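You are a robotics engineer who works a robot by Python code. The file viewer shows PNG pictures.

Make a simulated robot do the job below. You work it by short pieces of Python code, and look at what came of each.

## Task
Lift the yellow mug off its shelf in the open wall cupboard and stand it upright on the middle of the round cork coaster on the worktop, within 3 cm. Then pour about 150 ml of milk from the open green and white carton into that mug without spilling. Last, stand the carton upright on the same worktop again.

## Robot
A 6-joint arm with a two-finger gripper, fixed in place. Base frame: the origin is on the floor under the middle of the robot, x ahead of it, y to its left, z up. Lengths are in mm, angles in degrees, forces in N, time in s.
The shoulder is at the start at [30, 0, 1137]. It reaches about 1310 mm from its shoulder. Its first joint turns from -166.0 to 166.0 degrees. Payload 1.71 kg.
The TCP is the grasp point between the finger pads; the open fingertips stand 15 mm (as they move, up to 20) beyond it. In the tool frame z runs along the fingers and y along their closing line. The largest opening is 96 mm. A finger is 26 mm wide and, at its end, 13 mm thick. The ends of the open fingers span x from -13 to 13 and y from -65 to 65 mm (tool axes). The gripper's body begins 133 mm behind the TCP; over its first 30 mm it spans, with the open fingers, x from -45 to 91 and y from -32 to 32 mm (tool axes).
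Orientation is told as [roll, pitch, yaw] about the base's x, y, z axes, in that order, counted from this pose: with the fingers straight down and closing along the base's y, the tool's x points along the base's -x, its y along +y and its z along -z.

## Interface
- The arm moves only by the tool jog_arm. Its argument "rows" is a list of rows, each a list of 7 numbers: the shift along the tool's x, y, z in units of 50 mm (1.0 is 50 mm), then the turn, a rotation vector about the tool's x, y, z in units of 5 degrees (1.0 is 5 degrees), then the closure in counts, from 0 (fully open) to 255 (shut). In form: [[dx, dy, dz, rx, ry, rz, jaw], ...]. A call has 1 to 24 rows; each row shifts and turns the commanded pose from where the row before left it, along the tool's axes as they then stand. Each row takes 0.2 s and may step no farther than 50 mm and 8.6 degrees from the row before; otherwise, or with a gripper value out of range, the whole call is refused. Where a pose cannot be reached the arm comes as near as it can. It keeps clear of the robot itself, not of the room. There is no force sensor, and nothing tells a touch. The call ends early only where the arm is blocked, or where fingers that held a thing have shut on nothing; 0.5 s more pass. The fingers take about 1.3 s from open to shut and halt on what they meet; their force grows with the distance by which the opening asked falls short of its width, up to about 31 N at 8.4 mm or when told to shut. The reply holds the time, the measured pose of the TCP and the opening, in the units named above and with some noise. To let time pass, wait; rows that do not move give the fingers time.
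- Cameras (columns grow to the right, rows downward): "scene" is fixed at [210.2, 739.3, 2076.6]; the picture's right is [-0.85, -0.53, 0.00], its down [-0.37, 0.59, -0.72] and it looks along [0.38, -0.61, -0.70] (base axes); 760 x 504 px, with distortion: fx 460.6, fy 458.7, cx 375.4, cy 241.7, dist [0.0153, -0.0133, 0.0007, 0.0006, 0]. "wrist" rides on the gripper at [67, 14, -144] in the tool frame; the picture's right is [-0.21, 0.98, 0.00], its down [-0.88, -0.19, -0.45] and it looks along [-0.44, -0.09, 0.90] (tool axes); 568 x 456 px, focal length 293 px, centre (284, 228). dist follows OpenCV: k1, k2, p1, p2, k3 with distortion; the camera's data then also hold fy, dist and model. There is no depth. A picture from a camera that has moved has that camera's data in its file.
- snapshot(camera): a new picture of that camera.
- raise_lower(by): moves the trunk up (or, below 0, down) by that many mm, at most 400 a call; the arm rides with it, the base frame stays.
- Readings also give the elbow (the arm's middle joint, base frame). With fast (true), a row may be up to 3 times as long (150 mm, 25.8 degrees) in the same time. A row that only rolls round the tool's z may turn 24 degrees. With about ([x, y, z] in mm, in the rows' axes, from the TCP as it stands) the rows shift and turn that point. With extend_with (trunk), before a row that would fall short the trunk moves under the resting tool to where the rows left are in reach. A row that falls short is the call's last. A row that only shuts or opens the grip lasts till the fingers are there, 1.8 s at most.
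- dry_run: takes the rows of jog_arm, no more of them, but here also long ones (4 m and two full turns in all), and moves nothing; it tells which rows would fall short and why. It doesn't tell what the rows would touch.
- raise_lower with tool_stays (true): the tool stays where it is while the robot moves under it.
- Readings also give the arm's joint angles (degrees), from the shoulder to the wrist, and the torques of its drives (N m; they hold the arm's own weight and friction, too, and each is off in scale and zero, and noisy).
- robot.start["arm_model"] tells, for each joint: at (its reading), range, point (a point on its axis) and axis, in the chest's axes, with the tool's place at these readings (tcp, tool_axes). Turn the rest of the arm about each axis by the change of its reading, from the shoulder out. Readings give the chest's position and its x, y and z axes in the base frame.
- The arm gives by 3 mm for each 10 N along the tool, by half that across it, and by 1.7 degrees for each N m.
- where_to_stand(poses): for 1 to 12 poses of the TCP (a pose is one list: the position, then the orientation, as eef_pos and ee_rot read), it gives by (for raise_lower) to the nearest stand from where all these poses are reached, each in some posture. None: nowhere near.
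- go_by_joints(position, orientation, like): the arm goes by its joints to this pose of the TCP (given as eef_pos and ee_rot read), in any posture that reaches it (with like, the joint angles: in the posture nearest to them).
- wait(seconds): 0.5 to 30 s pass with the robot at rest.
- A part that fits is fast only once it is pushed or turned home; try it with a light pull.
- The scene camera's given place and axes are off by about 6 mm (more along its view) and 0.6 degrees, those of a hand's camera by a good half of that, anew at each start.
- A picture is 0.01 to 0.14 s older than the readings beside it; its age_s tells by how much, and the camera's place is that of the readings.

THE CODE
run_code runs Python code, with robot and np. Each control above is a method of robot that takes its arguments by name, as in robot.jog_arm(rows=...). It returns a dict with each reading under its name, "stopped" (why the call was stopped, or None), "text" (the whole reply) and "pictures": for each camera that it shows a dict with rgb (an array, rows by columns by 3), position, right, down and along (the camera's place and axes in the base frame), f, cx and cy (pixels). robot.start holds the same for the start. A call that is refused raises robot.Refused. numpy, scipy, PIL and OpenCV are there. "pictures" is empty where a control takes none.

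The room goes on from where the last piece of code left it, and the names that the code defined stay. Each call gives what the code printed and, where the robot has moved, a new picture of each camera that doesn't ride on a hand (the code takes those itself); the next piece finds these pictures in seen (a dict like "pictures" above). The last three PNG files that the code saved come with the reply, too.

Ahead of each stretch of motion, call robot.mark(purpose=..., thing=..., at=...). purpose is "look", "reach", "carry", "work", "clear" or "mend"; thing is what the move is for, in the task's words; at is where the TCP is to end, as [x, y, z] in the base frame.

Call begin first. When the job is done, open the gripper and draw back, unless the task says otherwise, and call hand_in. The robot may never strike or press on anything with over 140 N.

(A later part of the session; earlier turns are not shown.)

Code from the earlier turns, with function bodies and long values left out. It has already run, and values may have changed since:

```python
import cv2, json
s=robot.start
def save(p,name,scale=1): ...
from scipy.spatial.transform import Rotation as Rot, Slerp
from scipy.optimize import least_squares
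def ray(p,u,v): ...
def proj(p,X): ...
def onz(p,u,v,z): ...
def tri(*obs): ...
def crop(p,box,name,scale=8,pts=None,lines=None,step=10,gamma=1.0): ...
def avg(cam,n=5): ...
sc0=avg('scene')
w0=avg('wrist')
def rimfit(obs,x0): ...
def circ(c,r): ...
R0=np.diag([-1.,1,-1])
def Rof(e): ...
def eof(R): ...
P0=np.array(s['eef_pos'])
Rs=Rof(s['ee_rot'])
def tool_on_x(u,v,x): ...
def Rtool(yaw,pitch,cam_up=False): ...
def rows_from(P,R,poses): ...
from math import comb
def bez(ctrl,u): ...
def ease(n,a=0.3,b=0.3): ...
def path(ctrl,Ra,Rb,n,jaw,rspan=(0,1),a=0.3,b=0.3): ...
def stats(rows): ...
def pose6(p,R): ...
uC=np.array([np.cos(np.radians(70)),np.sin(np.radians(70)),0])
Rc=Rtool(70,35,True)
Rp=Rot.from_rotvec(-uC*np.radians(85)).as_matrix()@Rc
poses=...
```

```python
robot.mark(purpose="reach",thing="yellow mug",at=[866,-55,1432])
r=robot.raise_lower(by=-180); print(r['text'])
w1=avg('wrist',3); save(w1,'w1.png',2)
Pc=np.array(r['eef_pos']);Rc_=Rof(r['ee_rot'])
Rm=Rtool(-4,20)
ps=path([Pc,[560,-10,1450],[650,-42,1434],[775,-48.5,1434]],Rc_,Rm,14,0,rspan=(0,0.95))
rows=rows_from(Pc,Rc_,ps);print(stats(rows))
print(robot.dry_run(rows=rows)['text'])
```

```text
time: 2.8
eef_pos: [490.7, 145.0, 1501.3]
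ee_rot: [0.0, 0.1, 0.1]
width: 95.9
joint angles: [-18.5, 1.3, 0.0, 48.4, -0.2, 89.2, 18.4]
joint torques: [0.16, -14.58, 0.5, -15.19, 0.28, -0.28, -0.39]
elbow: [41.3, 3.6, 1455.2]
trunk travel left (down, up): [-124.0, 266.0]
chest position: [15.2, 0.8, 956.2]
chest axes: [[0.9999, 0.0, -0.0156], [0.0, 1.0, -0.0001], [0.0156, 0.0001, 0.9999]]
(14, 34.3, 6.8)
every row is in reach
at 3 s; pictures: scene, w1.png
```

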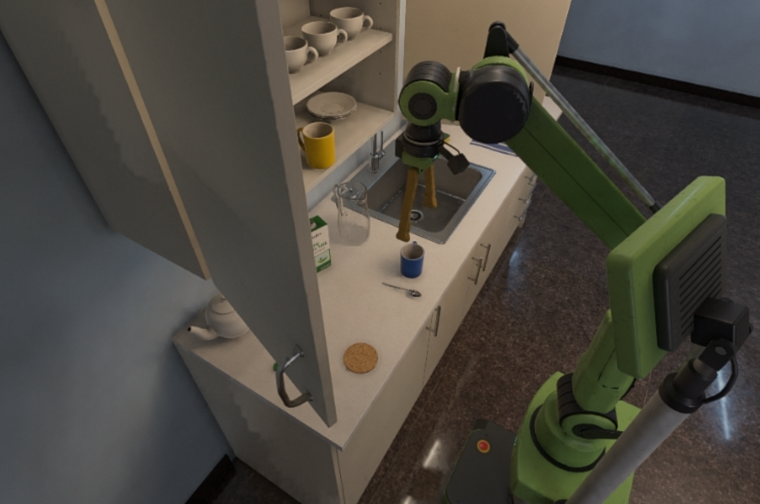

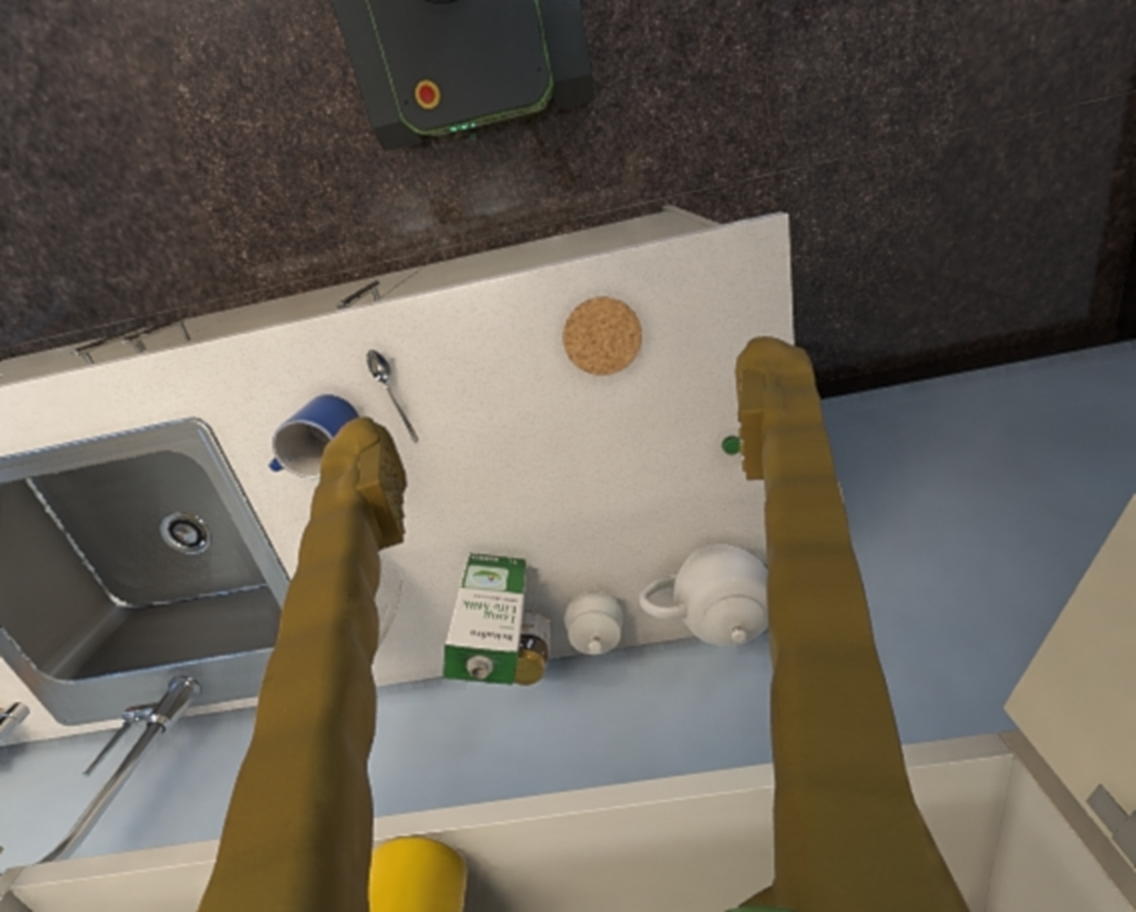

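```python
cmd=dict(P=Pc,R=Rc_)
log=[]
def go(ps,**kw):
    rows=rows_from(cmd['P'],cmd['R'],ps)
    r=robot.jog_arm(rows=rows,**kw)
    cmd['P'],cmd['R']=np.array(ps[-1][0],float),ps[-1][1]
    print(r['text']); 
    print('stopped',r['stopped'],'err',np.array(r['eef_pos'])-cmd['P'],np.degrees(Rot.from_matrix(Rof(r['ee_rot'])@cmd['R'].T).as_rotvec()), list(r['pictures'].keys()))
    log.append({k:v for k,v in r.items() if k!='pictures'})
    return r
def dry(ps):
    rows=rows_from(cmd['P'],cmd['R'],ps);print(stats(rows), robot.dry_run(rows=rows)['text'])
sc1=seen['scene']
r=go(ps)
w2=avg('wrist',3); save(w2,'w2.png',2)
```

```text
time: 6.7
eef_pos: [770.5, -47.4, 1434.7]
ee_rot: [0.4, -69.9, -4.5]
width: 95.9
joint angles: [3.8, -8.2, 0.0, 80.1, -0.4, 19.1, 0.7]
joint torques: [0.15, -13.21, 0.43, -20.32, 0.31, -1.46, -0.37]
elbow: [-39.8, 3.0, 1451.7]
joints allow a turn about the tool's z of: [170.0, -170.0]
trunk travel left (down, up): [-124.0, 266.0]
chest position: [15.2, 0.7, 956.2]
chest axes: [[0.9999, -0.0001, -0.0155], [0.0001, 1.0, 0.0], [0.0155, 0.0, 0.9999]]
stopped None err [-4.5  1.1  0.7] [ 0.1  0.1 -0.1] []
at 7 s; pictures: scene, w2.png
```

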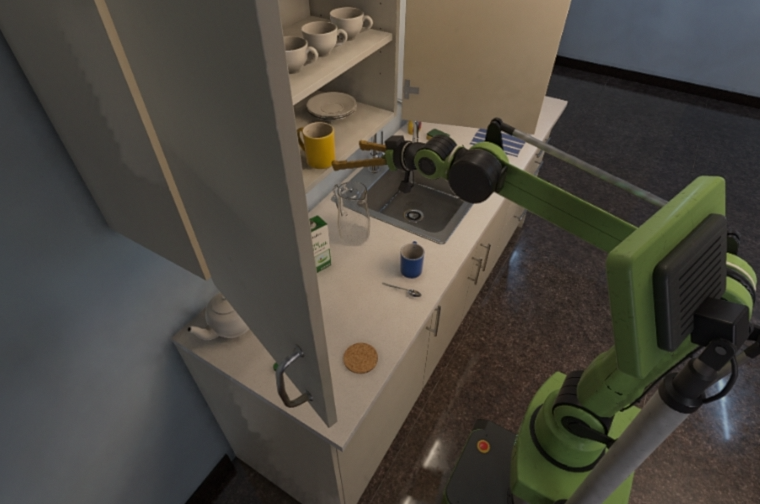

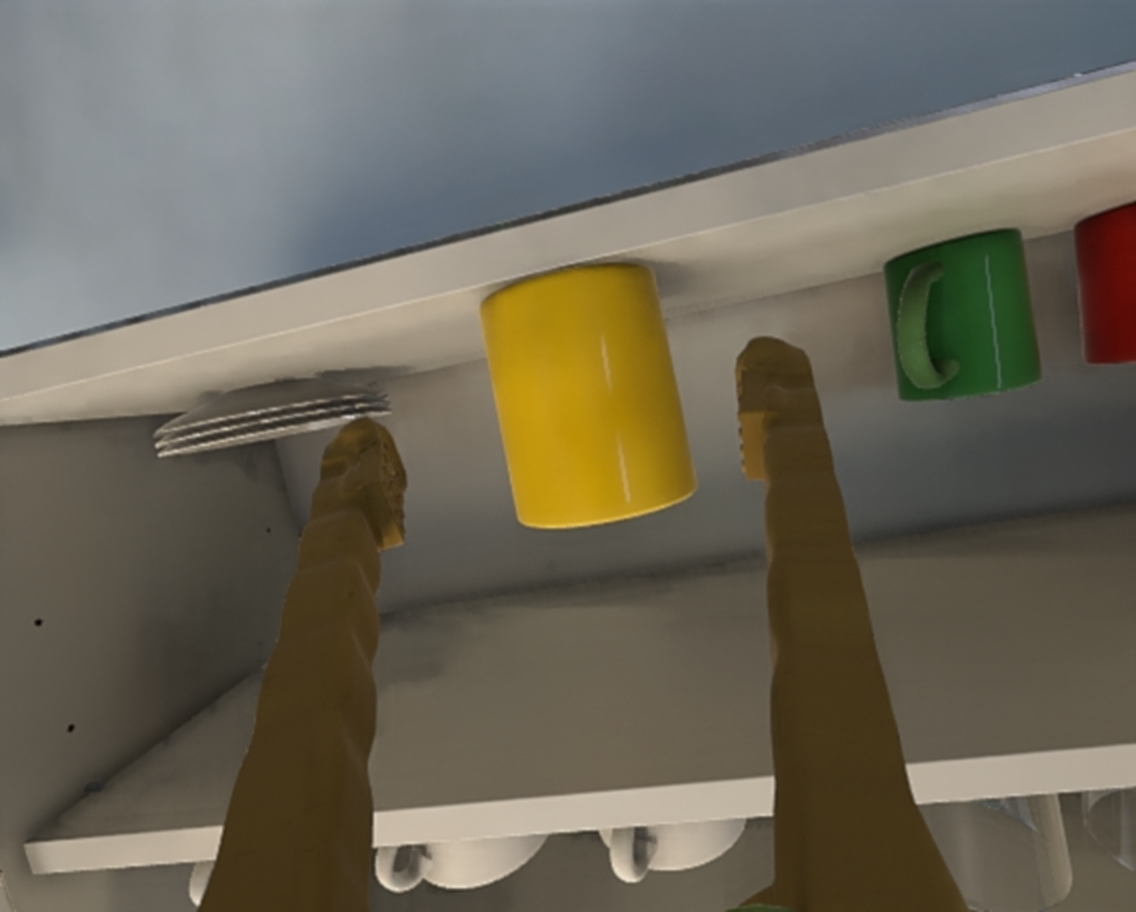

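```python
from scipy import ndimage as ndi
from scipy.spatial import ConvexHull
def yellow_contour(p,box,thr=None,up=4):
    im=p['rgb'][box[1]:box[3],box[0]:box[2]].astype(np.float32)
    im=cv2.resize(im,None,fx=up,fy=up,interpolation=cv2.INTER_CUBIC)
    sat=(im[...,0]-im[...,2])/(im[...,0]+1)
    m=(sat>(thr or 0.55)).astype(np.uint8)
    cs,_=cv2.findContours(m,cv2.RETR_EXTERNAL,cv2.CHAIN_APPROX_NONE)
    c=max(cs,key=cv2.contourArea)[:,0,:].astype(float)
    return (c+0.5)/up-0.5+np.array(box[:2])
c2=yellow_contour(w2,(225,120,360,280))[::8]
c0=yellow_contour(w0,(192,318,255,400))[::6]; c0=c0[(c0[:,1]<360)]
c1=yellow_contour(w1,(188,405,250,456))[::6]; c1=c1[(c1[:,1]<452)&(c1[:,0]>191)]
def hulldist(uv,pts):
    h=ConvexHull(uv); return (pts@h.equations[:,:2].T+h.equations[:,2]).max(1)
rim0=np.array([(196.3,378),(241.2,382),(222,395),(203,390.3)])
def res(x):
    X=np.vstack([circ([x[0],x[1],x[2]],x[4]),circ([x[0],x[1],x[3]],x[5])])
    return np.r_[hulldist(proj(w2,X),c2),hulldist(proj(w0,X),np.vstack([c0,rim0])),hulldist(proj(w1,X),c1)]
f=least_squares(res,[871,-55,1378,1473,39,40],loss='soft_l1',diff_step=1e-4);print(f.x,np.std(f.fun))
x=f.x
crop(w2,(220,110,370,280),'a.png',6,lines=[proj(w2,circ([x[0],x[1],x[2]],x[4])),proj(w2,circ([x[0],x[1],x[3]],x[5]))],pts=c2)
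# shelf edge
for uv in [(200,152.5),(400,106)]:
    o,r_=ray(w2,*uv);print(o+r_*(833-o[0])/r_[0])
print(robot.snapshot(camera='wrist')['text'])
```

```text
[ 873.6  -53.2 1374.7 1469.7   36.9   40.3] 0.9042722005960614
[ 833.  -111.3 1374.1]
[ 833.    36.3 1374.7]
taken
at 7 s; pictures: a.png
```

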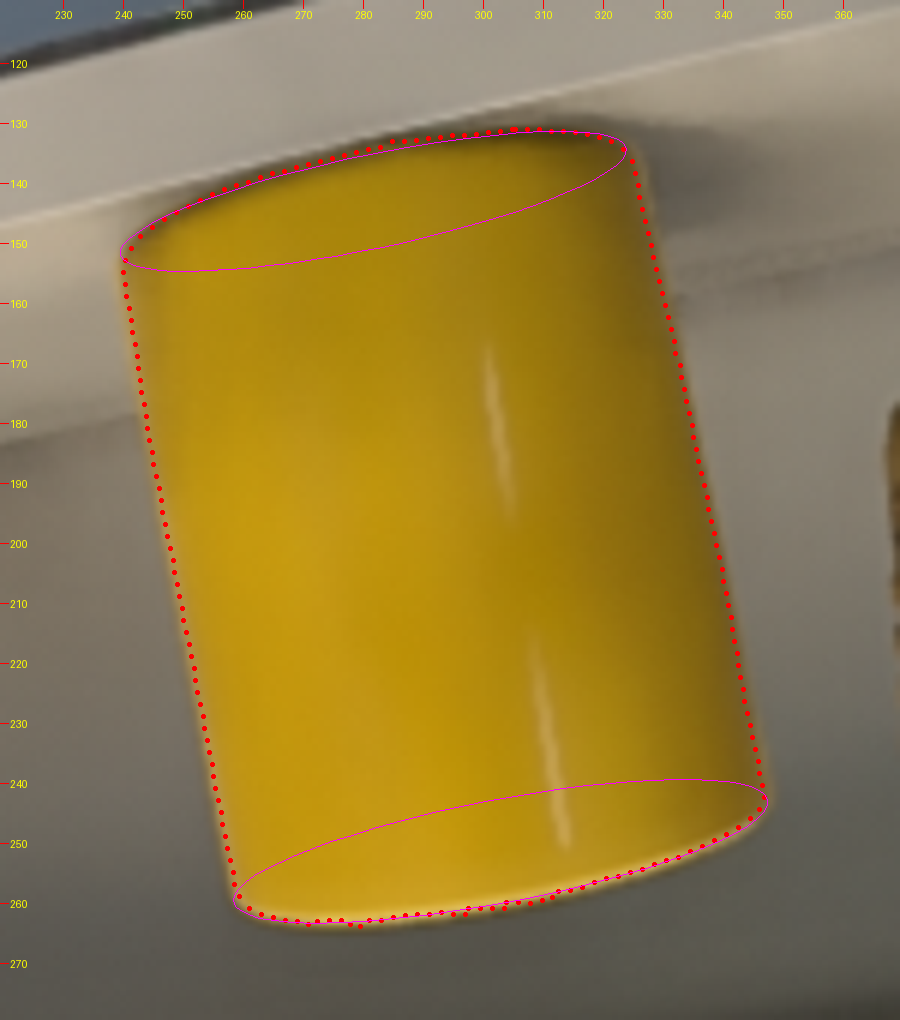

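```python
G=np.array([872,-53.2,1431.])
ps=path([cmd['P'],G],Rm,Rm,7,0,a=0.3,b=0.5)
ps+=[(G,Rm,0),(G,Rm,255)]
dry(ps)
r=go(ps)
w3=avg('wrist',3); save(w3,'w3.png',2)
```

```text
(9, 19.6, 0.0) every row is in reach
time: 9.5
eef_pos: [868.8, -53.0, 1433.1]
ee_rot: [0.4, -69.9, -4.6]
width: 82.1
joint angles: [3.6, 3.0, 0.0, 80.8, -1.3, 19.2, 1.6]
joint torques: [-1.45, -20.42, 0.3, -19.45, 0.29, -0.92, -0.39]
elbow: [57.1, -2.9, 1452.7]
joints allow a turn about the tool's z of: [170.0, -170.0]
trunk travel left (down, up): [-124.0, 266.0]
chest position: [15.2, 0.6, 956.2]
chest axes: [[0.9999, -0.0001, -0.0156], [0.0001, 1.0, 0.0001], [0.0156, -0.0001, 0.9999]]
stopped None err [-3.2  0.2  2.1] [ 0.1  0.1 -0.2] []
at 10 s; pictures: scene, w3.png
```

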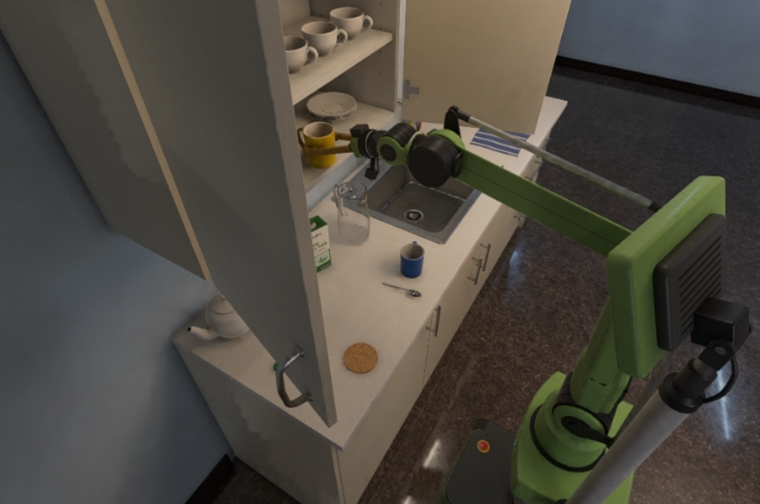

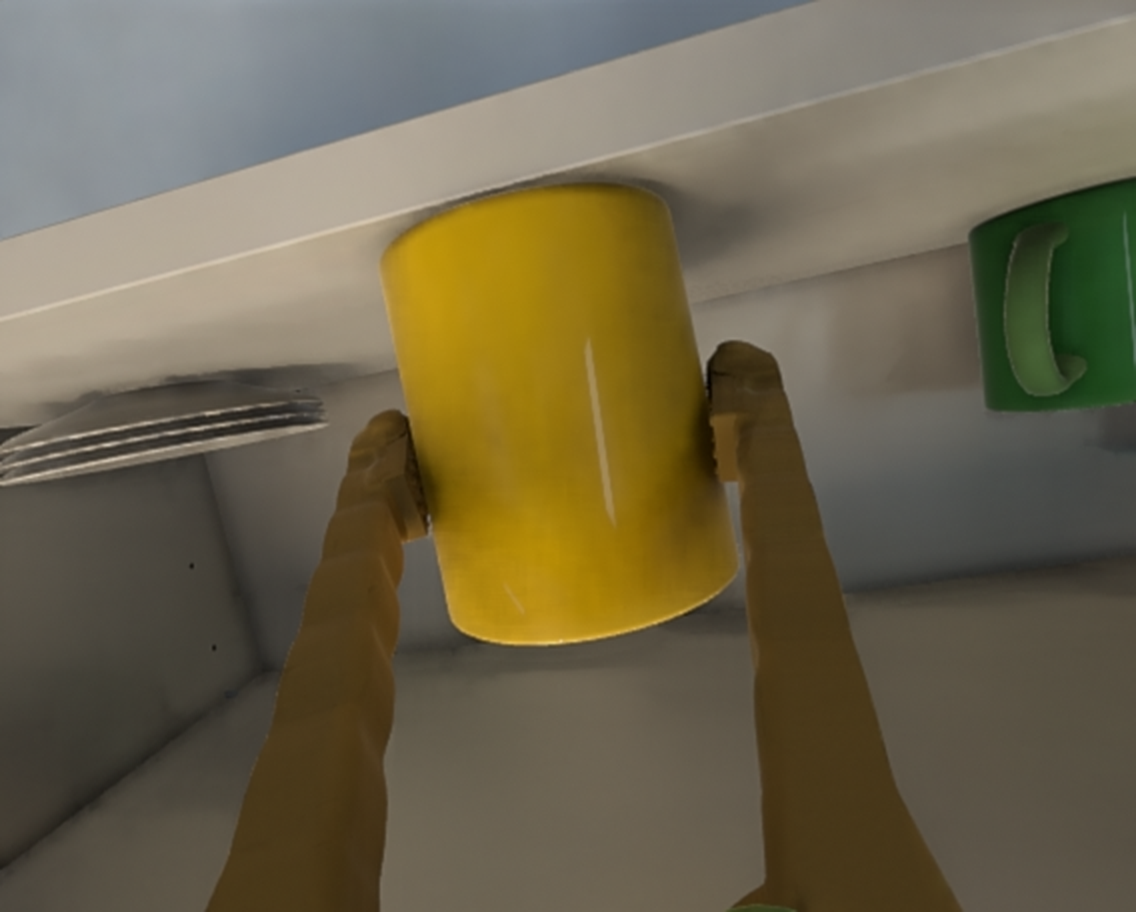

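```python
print('coaster',tri((sc0,360.2,357.3),(w0,297.6,152),(w1,300.8,167.3)), tri((w0,297.6,152),(w1,300.8,167.3)))
print('corner',tri((w0,372.5,101),(w1,394.2,105.8)))
robot.mark(purpose="carry",thing="yellow mug",at=[613,160,984])
L1=G+[-6,0.4,22]
r=go(path([cmd['P'],G+[0,0,14],L1],Rm,Rm,4,255))
w4=avg('wrist',3); save(w4,'w4.png',2)
```

```text
coaster (array([614.7, 162.4, 931.4]), [2.6, 0.6, 2.0]) (array([620.3, 162.3, 902.8]), [0.1, 0.1])
corner (array([519.6, 396.5, 919.8]), [0.2, 0.2])
time: 10.7
eef_pos: [863.3, -52.5, 1454.9]
ee_rot: [0.3, -69.8, -4.4]
width: 83.7
joint angles: [3.5, 2.7, 0.0, 78.0, -1.4, 19.2, 1.7]
joint torques: [0.59, -20.27, 0.37, -20.24, 0.27, -1.55, -0.38]
elbow: [56.0, 0.6, 1452.7]
joints allow a turn about the tool's z of: [170.0, -170.0]
trunk travel left (down, up): [-124.0, 266.0]
chest position: [15.3, 0.8, 956.2]
chest axes: [[0.9999, -0.0001, -0.0157], [0.0001, 1.0, -0.0001], [0.0157, 0.0001, 0.9999]]
stopped None err [-2.7  0.3  1.9] [ 0.1  0.2 -0.1] []
at 11 s; pictures: scene, w4.png
```

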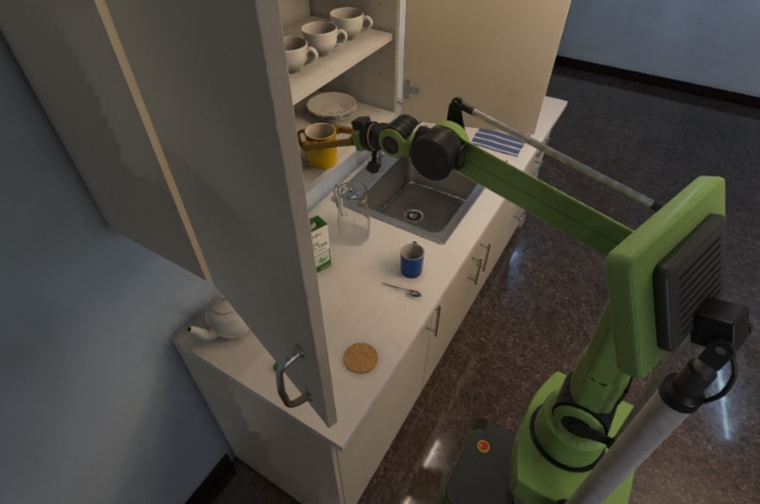

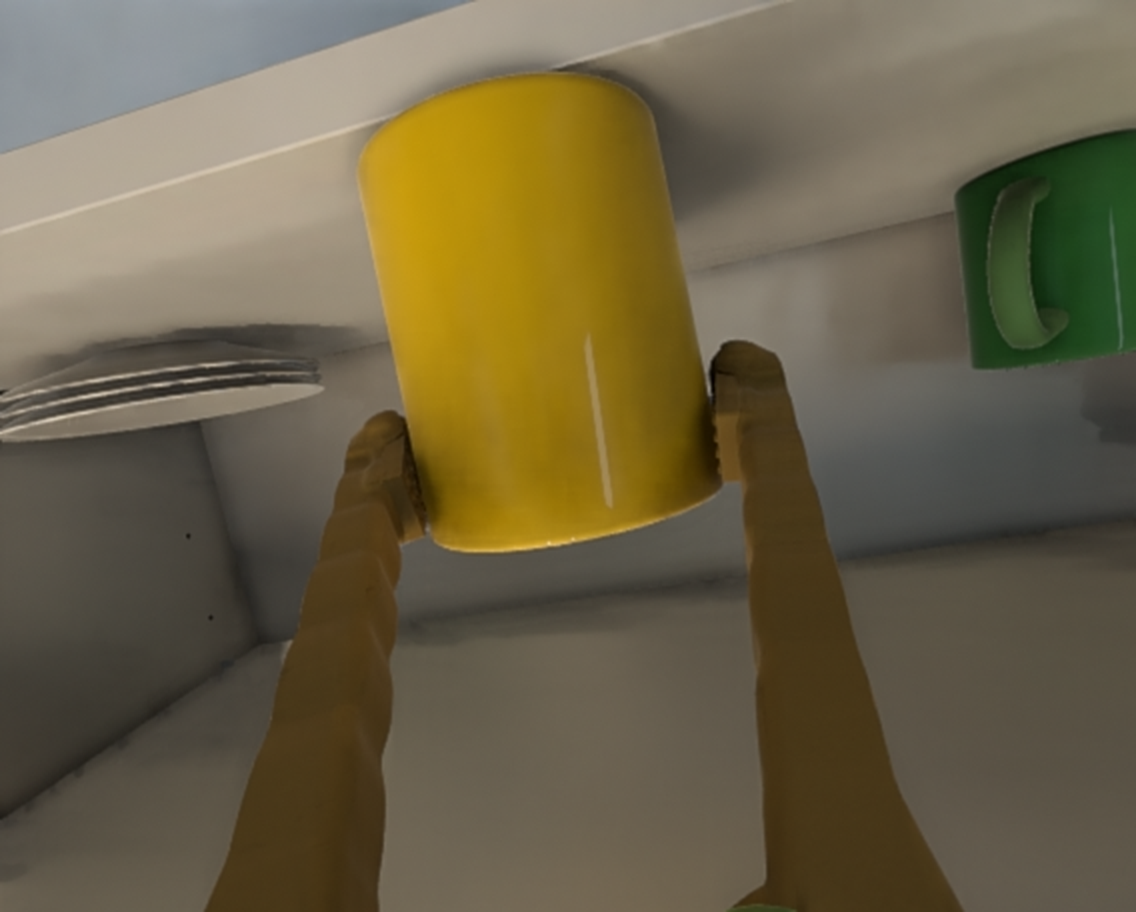

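```python
def mugpts(x,H=95,rb=36.9,rt=40.3):
    Rr=Rot.from_rotvec(np.radians([x[3],x[4],0])).as_matrix()
    return circ([0,0,0],rb)@Rr.T+x[:3],circ([0,0,H],rt)@Rr.T+x[:3]
def fitmug(obs,x0):
    def res(x):
        X=np.vstack(mugpts(x)); return np.concatenate([hulldist(proj(p,X),c) for p,c in obs])
    f=least_squares(res,np.array(x0,float),loss='soft_l1',x_scale=1.0); return f.x,np.std(f.fun)
def mugcont(p,box,excl):
    q=dict(p);q['rgb']=p['rgb'].copy()
    c=yellow_contour(q,box)[::6]
    for e in excl: c=c[~((c[:,0]>=e[0])&(c[:,0]<=e[2])&(c[:,1]>=e[1])&(c[:,1]<=e[3]))]
    return c
c3=mugcont(w3,(180,80,380,330),[(0,195,220,400),(350,160,600,250),(366,160,600,400)])
c4=mugcont(w4,(170,25,380,290),[(0,195,218,400),(350,160,600,400)])
x3,e3=fitmug([(w3,c3)],[873,-53,1375,0.1,0.1]);x4,e4=fitmug([(w4,c4)],[873,-53,1375,0.1,0.1])
print(x3,e3,x4,e4)
w4b=avg('wrist',3);sc4=avg('scene',4)
c4b=mugcont(w4b,(170,25,380,290),[(0,195,218,400),(350,160,600,400)]);print(fitmug([(w4b,c4b)],[873,-53,1375,0.1,0.1]))
crop(w3,(160,60,410,340),'a.png',4,lines=[proj(w3,X) for X in mugpts(x3)],step=20,gamma=0.7)
crop(w4b,(160,20,410,300),'b.png',4,lines=[proj(w4,X) for X in mugpts(x4)],step=20,gamma=0.7)
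crop(sc4,(280,100,400,190),'c.png',9,gamma=0.7)
```

```text
[ 872.   -53.9 1375.     0.4    1.8] 0.8575264177605849 [ 866.   -52.6 1375.2    0.     0.7] 0.8727467999597859
(array([ 866. ,  -52.7, 1375.2,   -0. ,    0.7]), np.float64(0.8656160052564827))
at 11 s; pictures: a.png, b.png, c.png
```

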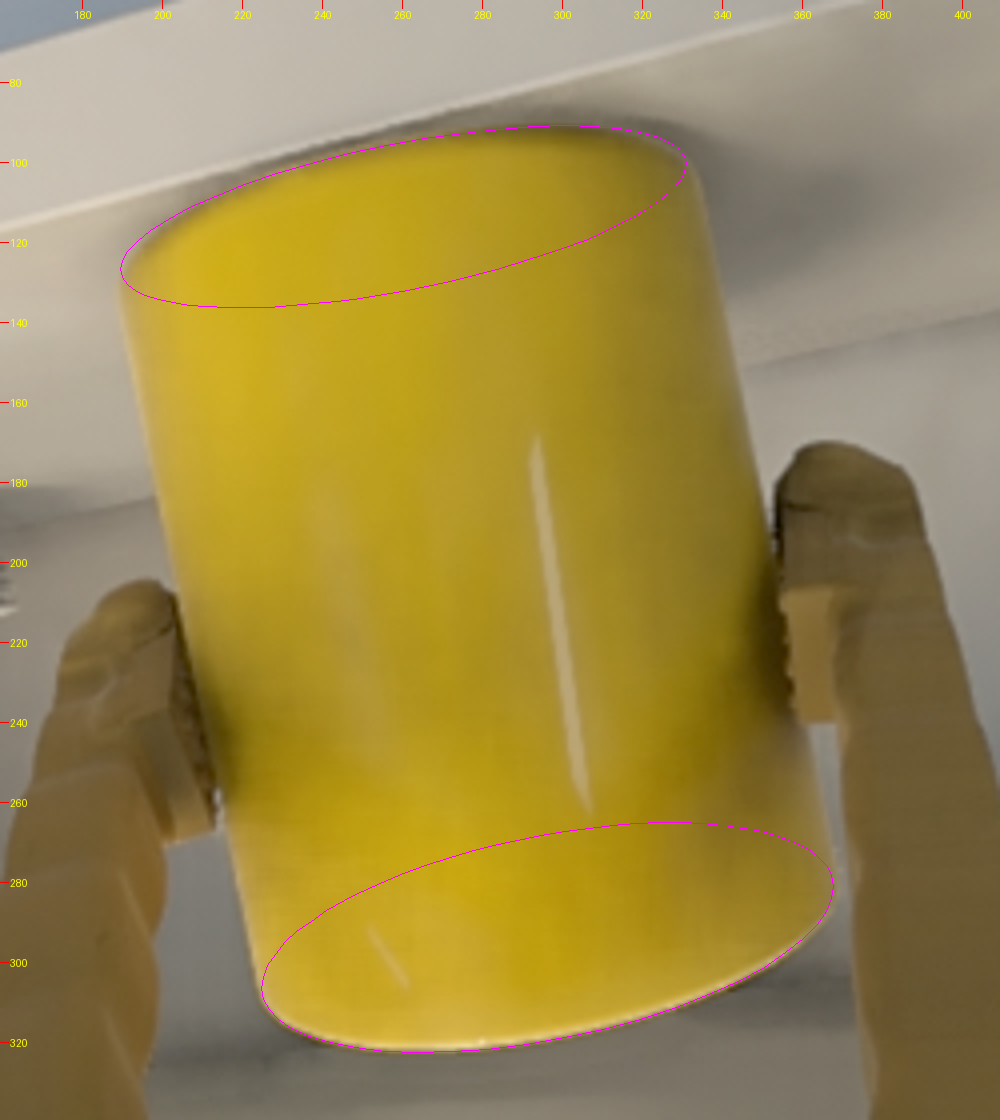

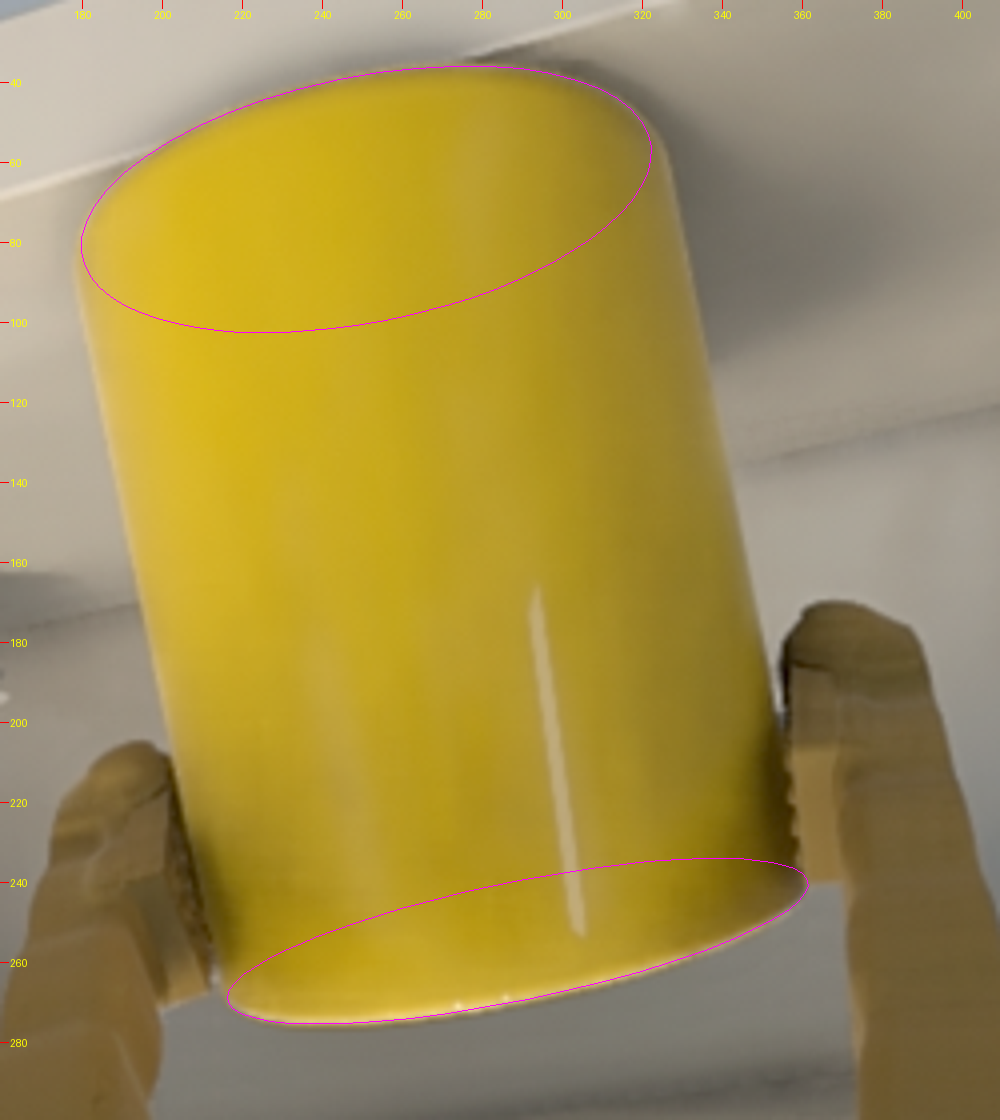

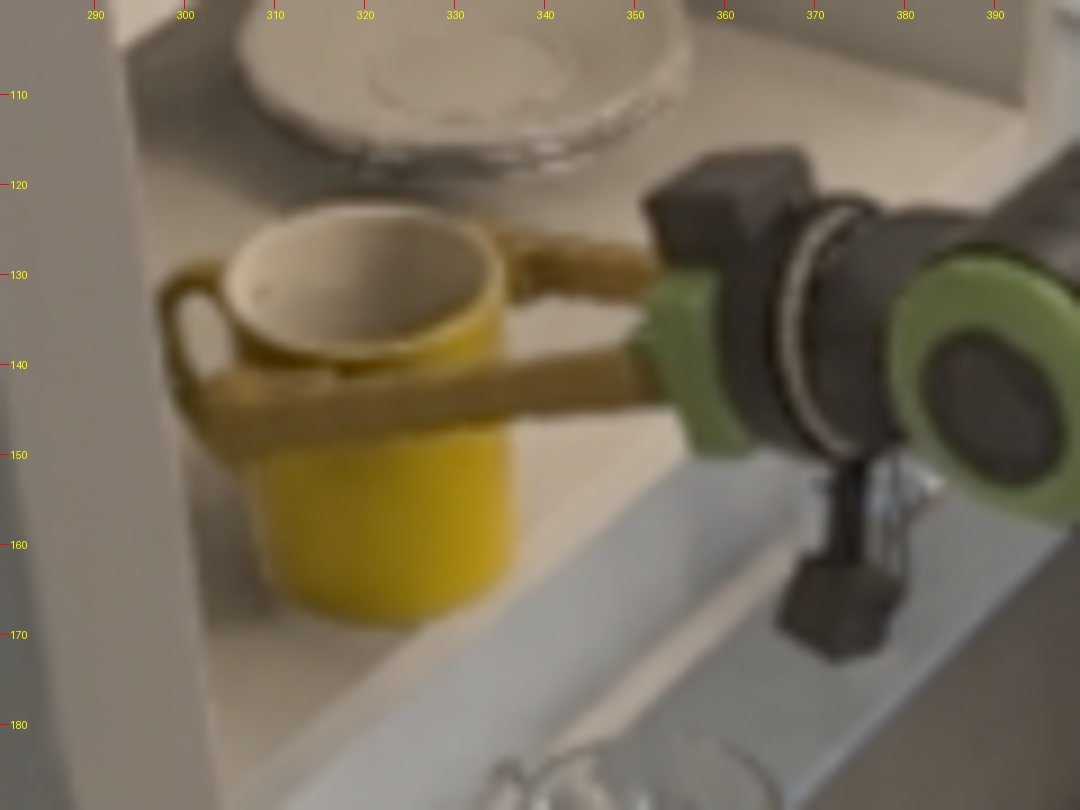

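```python
G2=np.array([862.5,-52.6,1425.])
robot.mark(purpose="mend",thing="yellow mug",at=list(G2))
ps=[(cmd['P'],Rm,0)]+path([cmd['P'],G2],Rm,Rm,4,0)+[(G2,Rm,0),(G2,Rm,255),(G2,Rm,255),(G2,Rm,255)]
r=go(ps)
w5=avg('wrist',3); save(w5,'w5.png',2)
c5=mugcont(w5,(180,80,385,350),[(0,195,222,400),(350,160,600,250),(366,160,600,400)])
print(fitmug([(w5,c5)],[873,-53,1375,0.1,0.1]))
```

```text
time: 14.1
eef_pos: [858.5, -51.7, 1426.0]
ee_rot: [-0.2, -70.0, -4.0]
width: 78.2
joint angles: [3.5, 1.6, 0.0, 81.7, -2.0, 19.1, 2.1]
joint torques: [-0.48, -20.0, 0.65, -21.8, 0.29, -2.07, -0.41]
elbow: [44.6, -1.0, 1459.6]
joints allow a turn about the tool's z of: [170.0, -170.0]
trunk travel left (down, up): [-124.0, 266.0]
chest position: [15.4, 0.7, 956.1]
chest axes: [[0.9999, -0.0001, -0.0158], [0.0001, 1.0, 0.0], [0.0158, 0.0, 0.9999]]
stopped None err [-4.   0.9  1. ] [-0.1  0.  -0.2] []
(array([ 866.8,  -54.6, 1376. ,    0.1,    1.2]), np.float64(0.7610059203300927))
at 14 s; pictures: scene, w5.png
```

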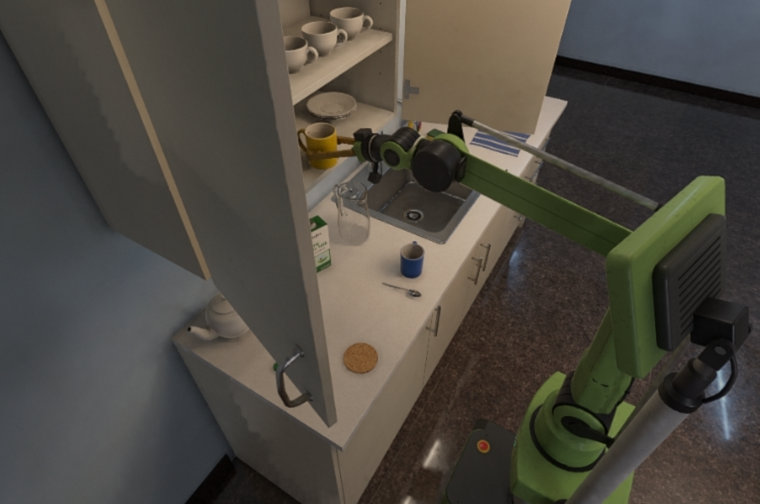

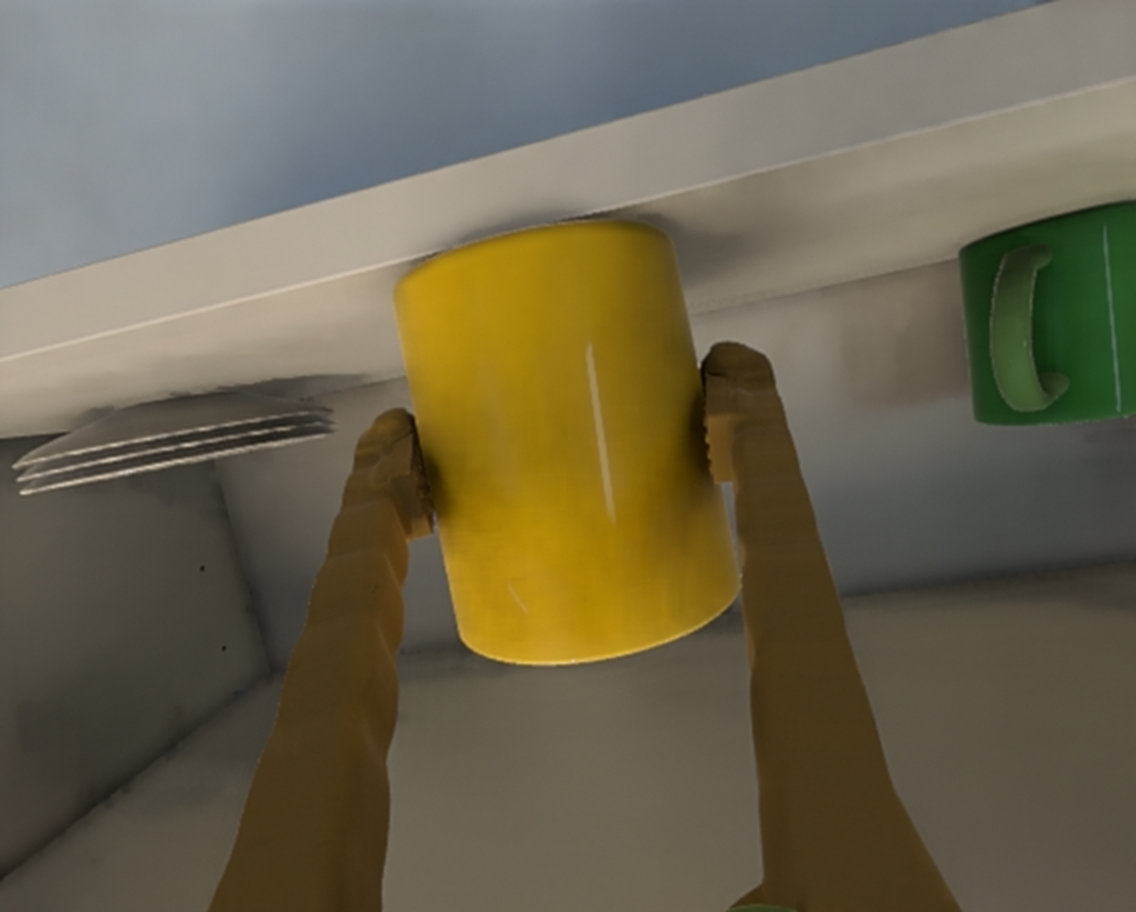

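```python
robot.mark(purpose="carry",thing="yellow mug",at=[609,158,978])
r=go(path([cmd['P'],G2+[0,0,14]],Rm,Rm,4,255))
ex=[(0,195,222,400),(350,160,600,250),(366,160,600,400)]
for i in range(3):
    w6=avg('wrist',1)
    c6=mugcont(w6,(170,30,385,350),ex)
    print(fitmug([(w6,c6)],[867,-53,1385,0.1,0.1]))
save(w6,'w6.png',2)
```

```text
time: 15.3
eef_pos: [859.7, -52.0, 1440.7]
ee_rot: [-0.2, -70.0, -4.0]
width: 78.2
joint angles: [3.6, 1.9, 0.0, 79.9, -1.8, 19.0, 1.8]
joint torques: [-0.44, -19.91, 0.57, -21.84, 0.22, -2.16, -0.36]
elbow: [46.4, -2.3, 1455.6]
joints allow a turn about the tool's z of: [170.0, -170.0]
trunk travel left (down, up): [-124.0, 266.0]
chest position: [15.5, 0.7, 956.1]
chest axes: [[0.9999, -0.0001, -0.016], [0.0001, 1.0, 0.0], [0.016, 0.0, 0.9999]]
stopped None err [-2.8  0.6  1.7] [-0.1  0.  -0.2] []
(array([ 865.4,  -53.3, 1388.5,    0.4,    1.8]), np.float64(0.8166458315773782))
(array([ 865.4,  -53.3, 1388.5,    0.5,    1.7]), np.float64(0.8436157482443728))
(array([ 865.6,  -53.3, 1388.5,    0.4,    1.7]), np.float64(0.8054231412681007))
at 15 s; pictures: scene, w6.png
```

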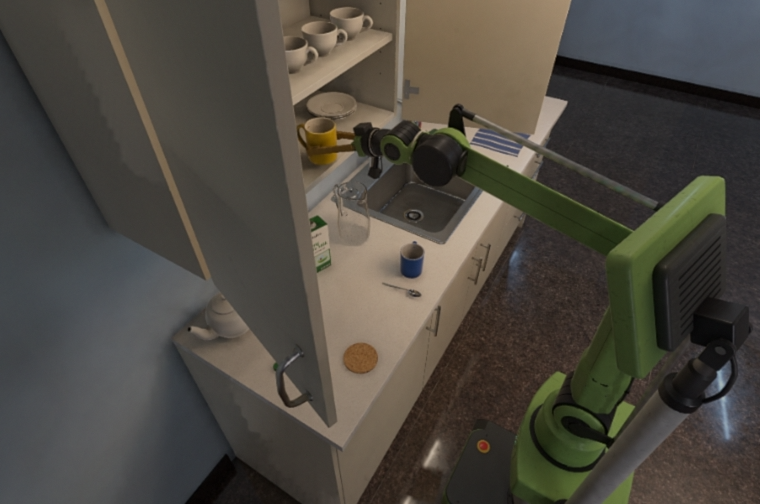

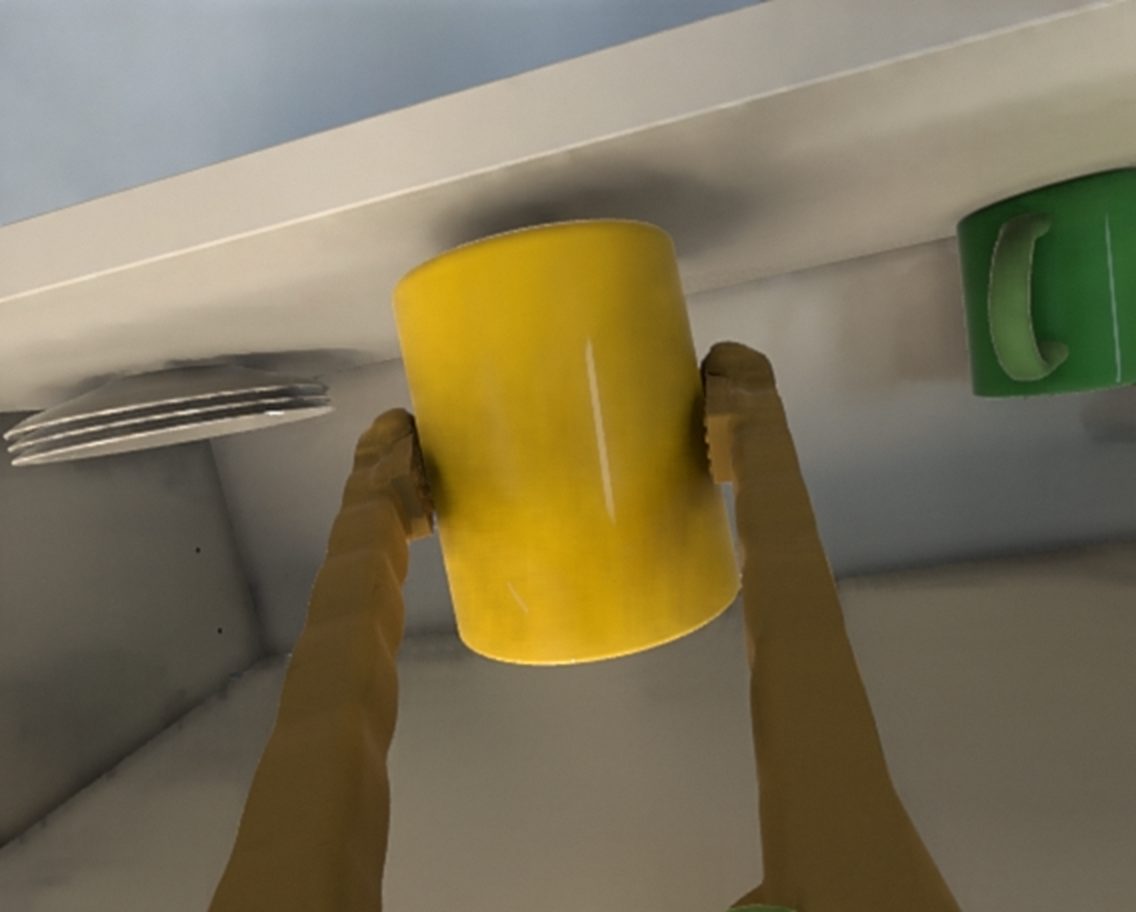

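```python
Rpl=Rtool(40,20)
A=np.array([610,157,1015.])
ps=path([cmd['P'],[690,-42,1462],[630,10,1470],[610,157,1330],A],Rm,Rpl,22,255,rspan=(0.2,0.95),a=0.25,b=0.35)
for p,R_,j in ps: print(p,end=' ')
dry(ps)
```

```text
[ 856.9  -52.2 1439.7] [ 840.9  -51.  1441.9] [ 815.8  -48.1 1445. ] [ 783.9  -42.6 1448.3] [ 748.1  -32.5 1449.7] [ 713.1  -16.6 1446. ] [ 683.2    4.8 1434.1] [ 660.7   28.8 1413.6] [ 645.1   52.  1386.8] [ 634.3   73.1 1356. ] [ 626.8   91.6 1322.8] [ 621.4  107.6 1287.8] [ 617.5  121.1 1251.5] [ 614.8  132.2 1214.4] [ 612.8  141.1 1176.8] [ 611.5  147.8 1139.8] [ 610.7  152.3 1105.2] [ 610.3  155.  1074.6] [ 610.1  156.3 1049.3] [ 610.   156.9 1030.5] [ 610.   157.  1018.9] [ 610.  157. 1015.] (22, 38.8, 3.4) every row is in reach
at 15 s; pictures: scene
```

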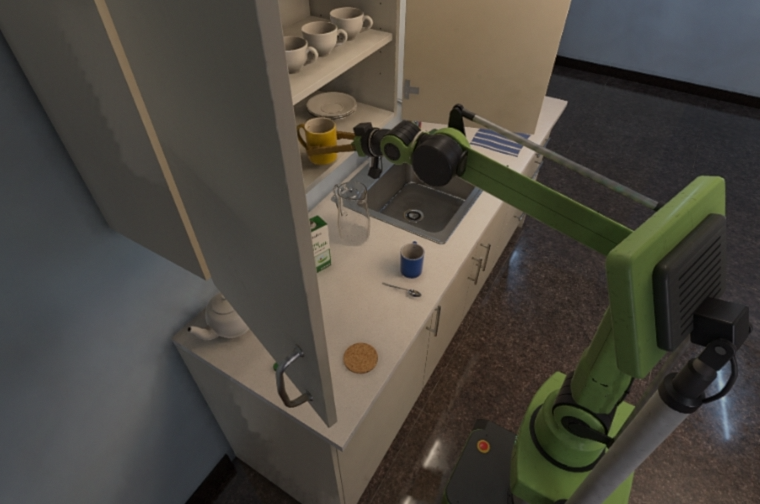

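```python
r=go(ps)
w7=avg('wrist',3); sc7=avg('scene',4); save(w7,'w7.png',2)
crop(sc7,(300,280,460,400),'c.png',7)
```

```text
time: 20.2
eef_pos: [607.1, 157.8, 1016.2]
ee_rot: [0.3, -70.2, 39.6]
width: 78.2
joint angles: [-0.9, -3.0, 0.0, 138.6, 61.1, 42.7, -68.4]
joint torques: [0.17, -10.69, 0.52, -15.39, 1.63, -0.85, -0.38]
elbow: [3.8, -3.1, 1454.1]
joints allow a turn about the tool's z of: [240.0, -100.0]
trunk travel left (down, up): [-124.0, 266.0]
chest position: [15.4, 0.8, 956.1]
chest axes: [[0.9999, 0.0, -0.0158], [0.0, 1.0, -0.0001], [0.0158, 0.0001, 0.9999]]
stopped None err [-2.9  0.8  1.2] [ 0.2 -0.1 -0.1] []
at 20 s; pictures: scene, w7.png, c.png
```

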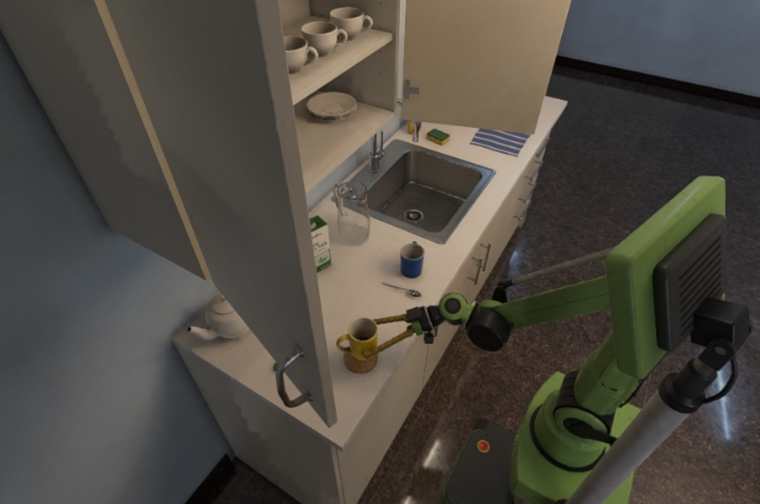

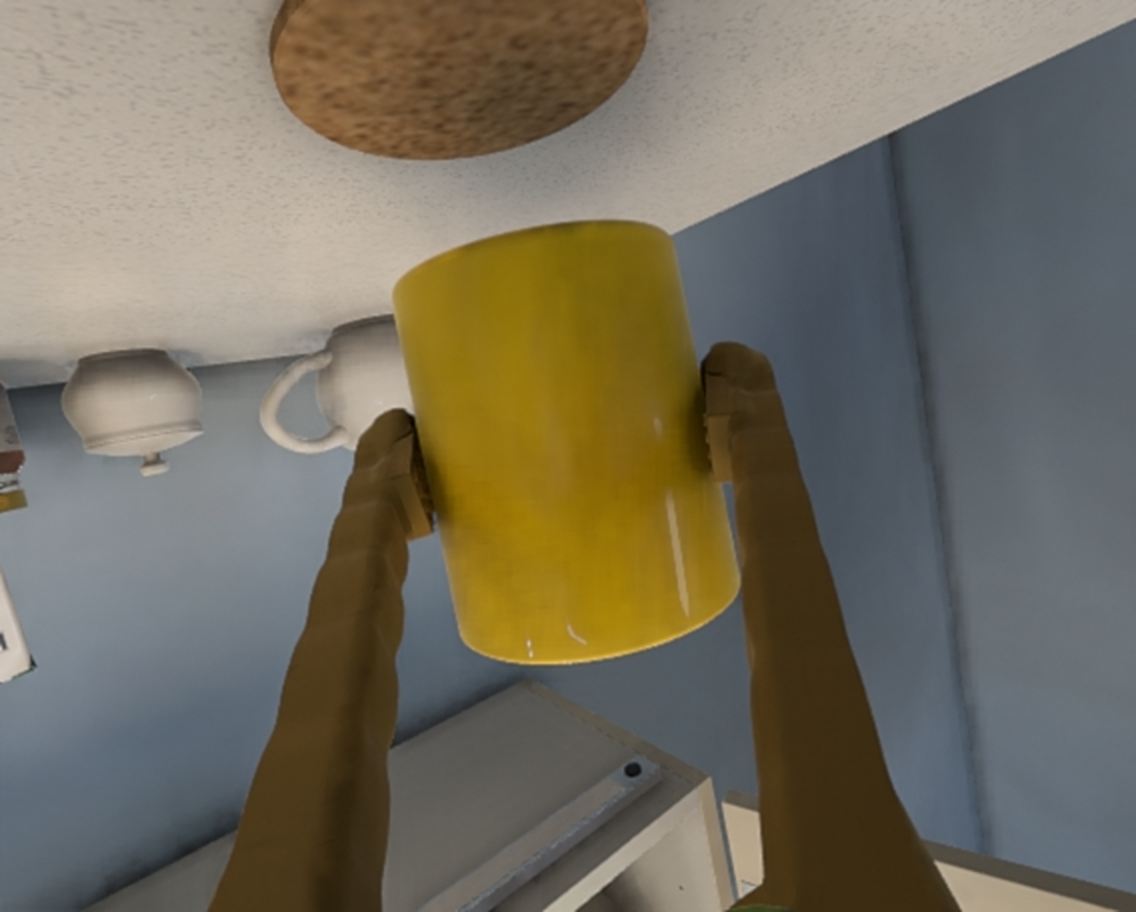

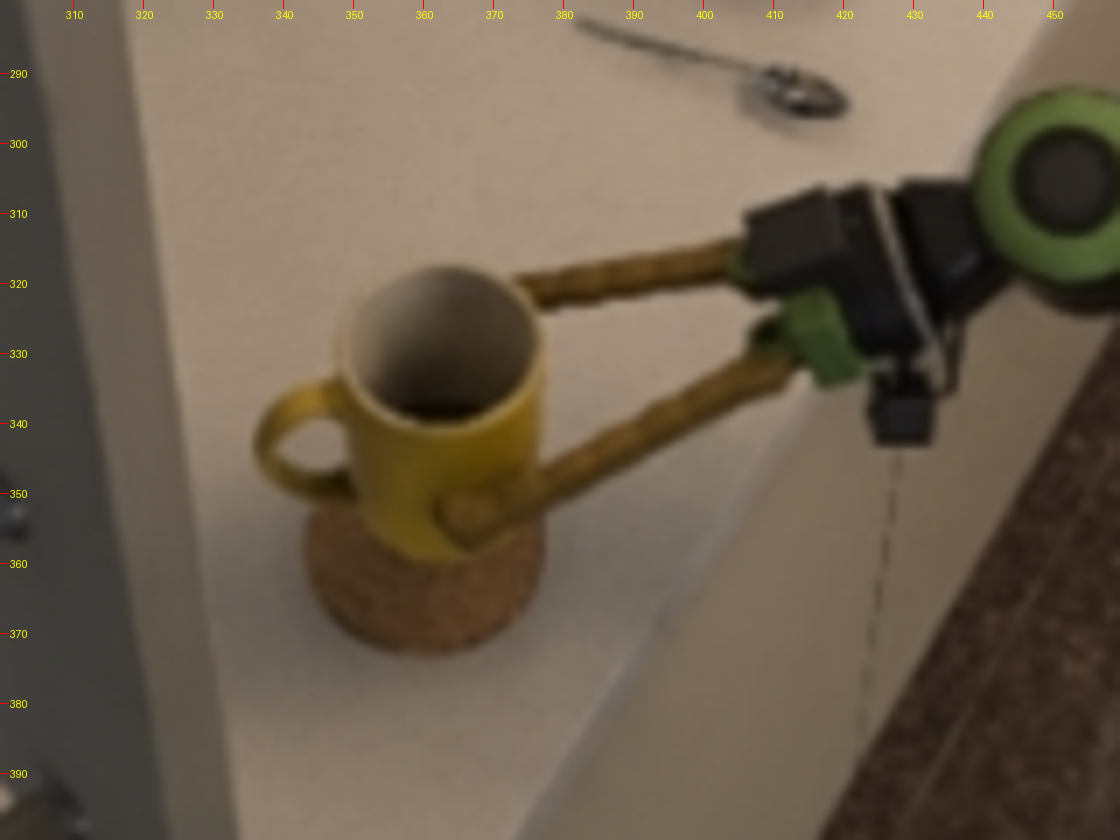

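```python
k7=yellow_contour(w7,(120,0,340,95),thr=0.33)[::8]; k7=k7[(k7[:,1]>14)&~((k7[:,0]<150)&(k7[:,1]<42))]
k1=yellow_contour(w1,(270,140,330,195),thr=0.33)[::8]
k0=yellow_contour(w0,(270,125,330,180),thr=0.33)[::8]
ks=yellow_contour(sc0,(338,335,385,380),thr=0.45)[::8]
def res(x):
    X=circ(x[:3],x[3]);return np.concatenate([hulldist(proj(p,X),c) for p,c in [(w7,k7),(w1,k1),(w0,k0)]])
f=least_squares(res,[615,162,925,50.],loss='soft_l1');print('coaster',f.x,np.std(f.fun)); co=f.x
for rr in (49,50,51):
    f=least_squares(lambda x:hulldist(proj(w7,circ(x,rr)),k7),[615,162,925.]);print(rr,f.x,np.std(f.fun))
c7=mugcont(w7,(170,95,385,350),ex)
print('mug',fitmug([(w7,c7)],[615,162,965,0.1,0.1]))
camT=Rs.T@(w0['position']-P0); camR=Rs.T@np.stack([w0['right'],w0['down'],w0['along']],1)
def tcp_of(p):
    R=np.stack([p['right'],p['down'],p['along']],1)@camR.T
    return p['position']-R@camT,R
for p in (w1,w2,w3,w4,w5,w6,w7): print(tcp_of(p)[0],eof(tcp_of(p)[1]))
print('sugar knob',tri((w7,77,235),(w1,297.5,323),(w0,294.5,284)))
crop(w7,(120,0,380,150),'a.png',5,lines=[proj(w7,circ(co[:3],co[3]))],pts=k7,step=20)
```

```text
coaster [621.7 159.3 912.6  49.3] 0.555082728912824
49 [621.3 158.8 913. ] 0.19349308548356675
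50 [624.2 160.7 911.2] 0.1934930854826488
51 [627.2 162.6 909.4] 0.19349308548619
mug (array([613.5, 161.5, 966.3,  -0.9,   0.7]), np.float64(0.6803859315482236))
[ 489.3  144.5 1501.1] [0.  0.1 0.2]
[ 769.9  -49.1 1434.7] [  0.1 -69.9  -4.1]
[ 869.6  -53.4 1432.8] [  0.1 -69.9  -4.3]
[ 862.4  -51.9 1454.8] [  0.3 -69.9  -4.4]
[ 859.6  -53.7 1427. ] [ -0.5 -70.   -3.6]
[ 858.7  -52.6 1439.7] [ -0.2 -70.   -3.9]
[ 606.8  156.5 1017.4] [ -0.  -70.1  39.8]
sugar knob (array([1044.6,   67.7,  998.1]), [1.8, 2.5, 1.3])
at 20 s; pictures: a.png
```

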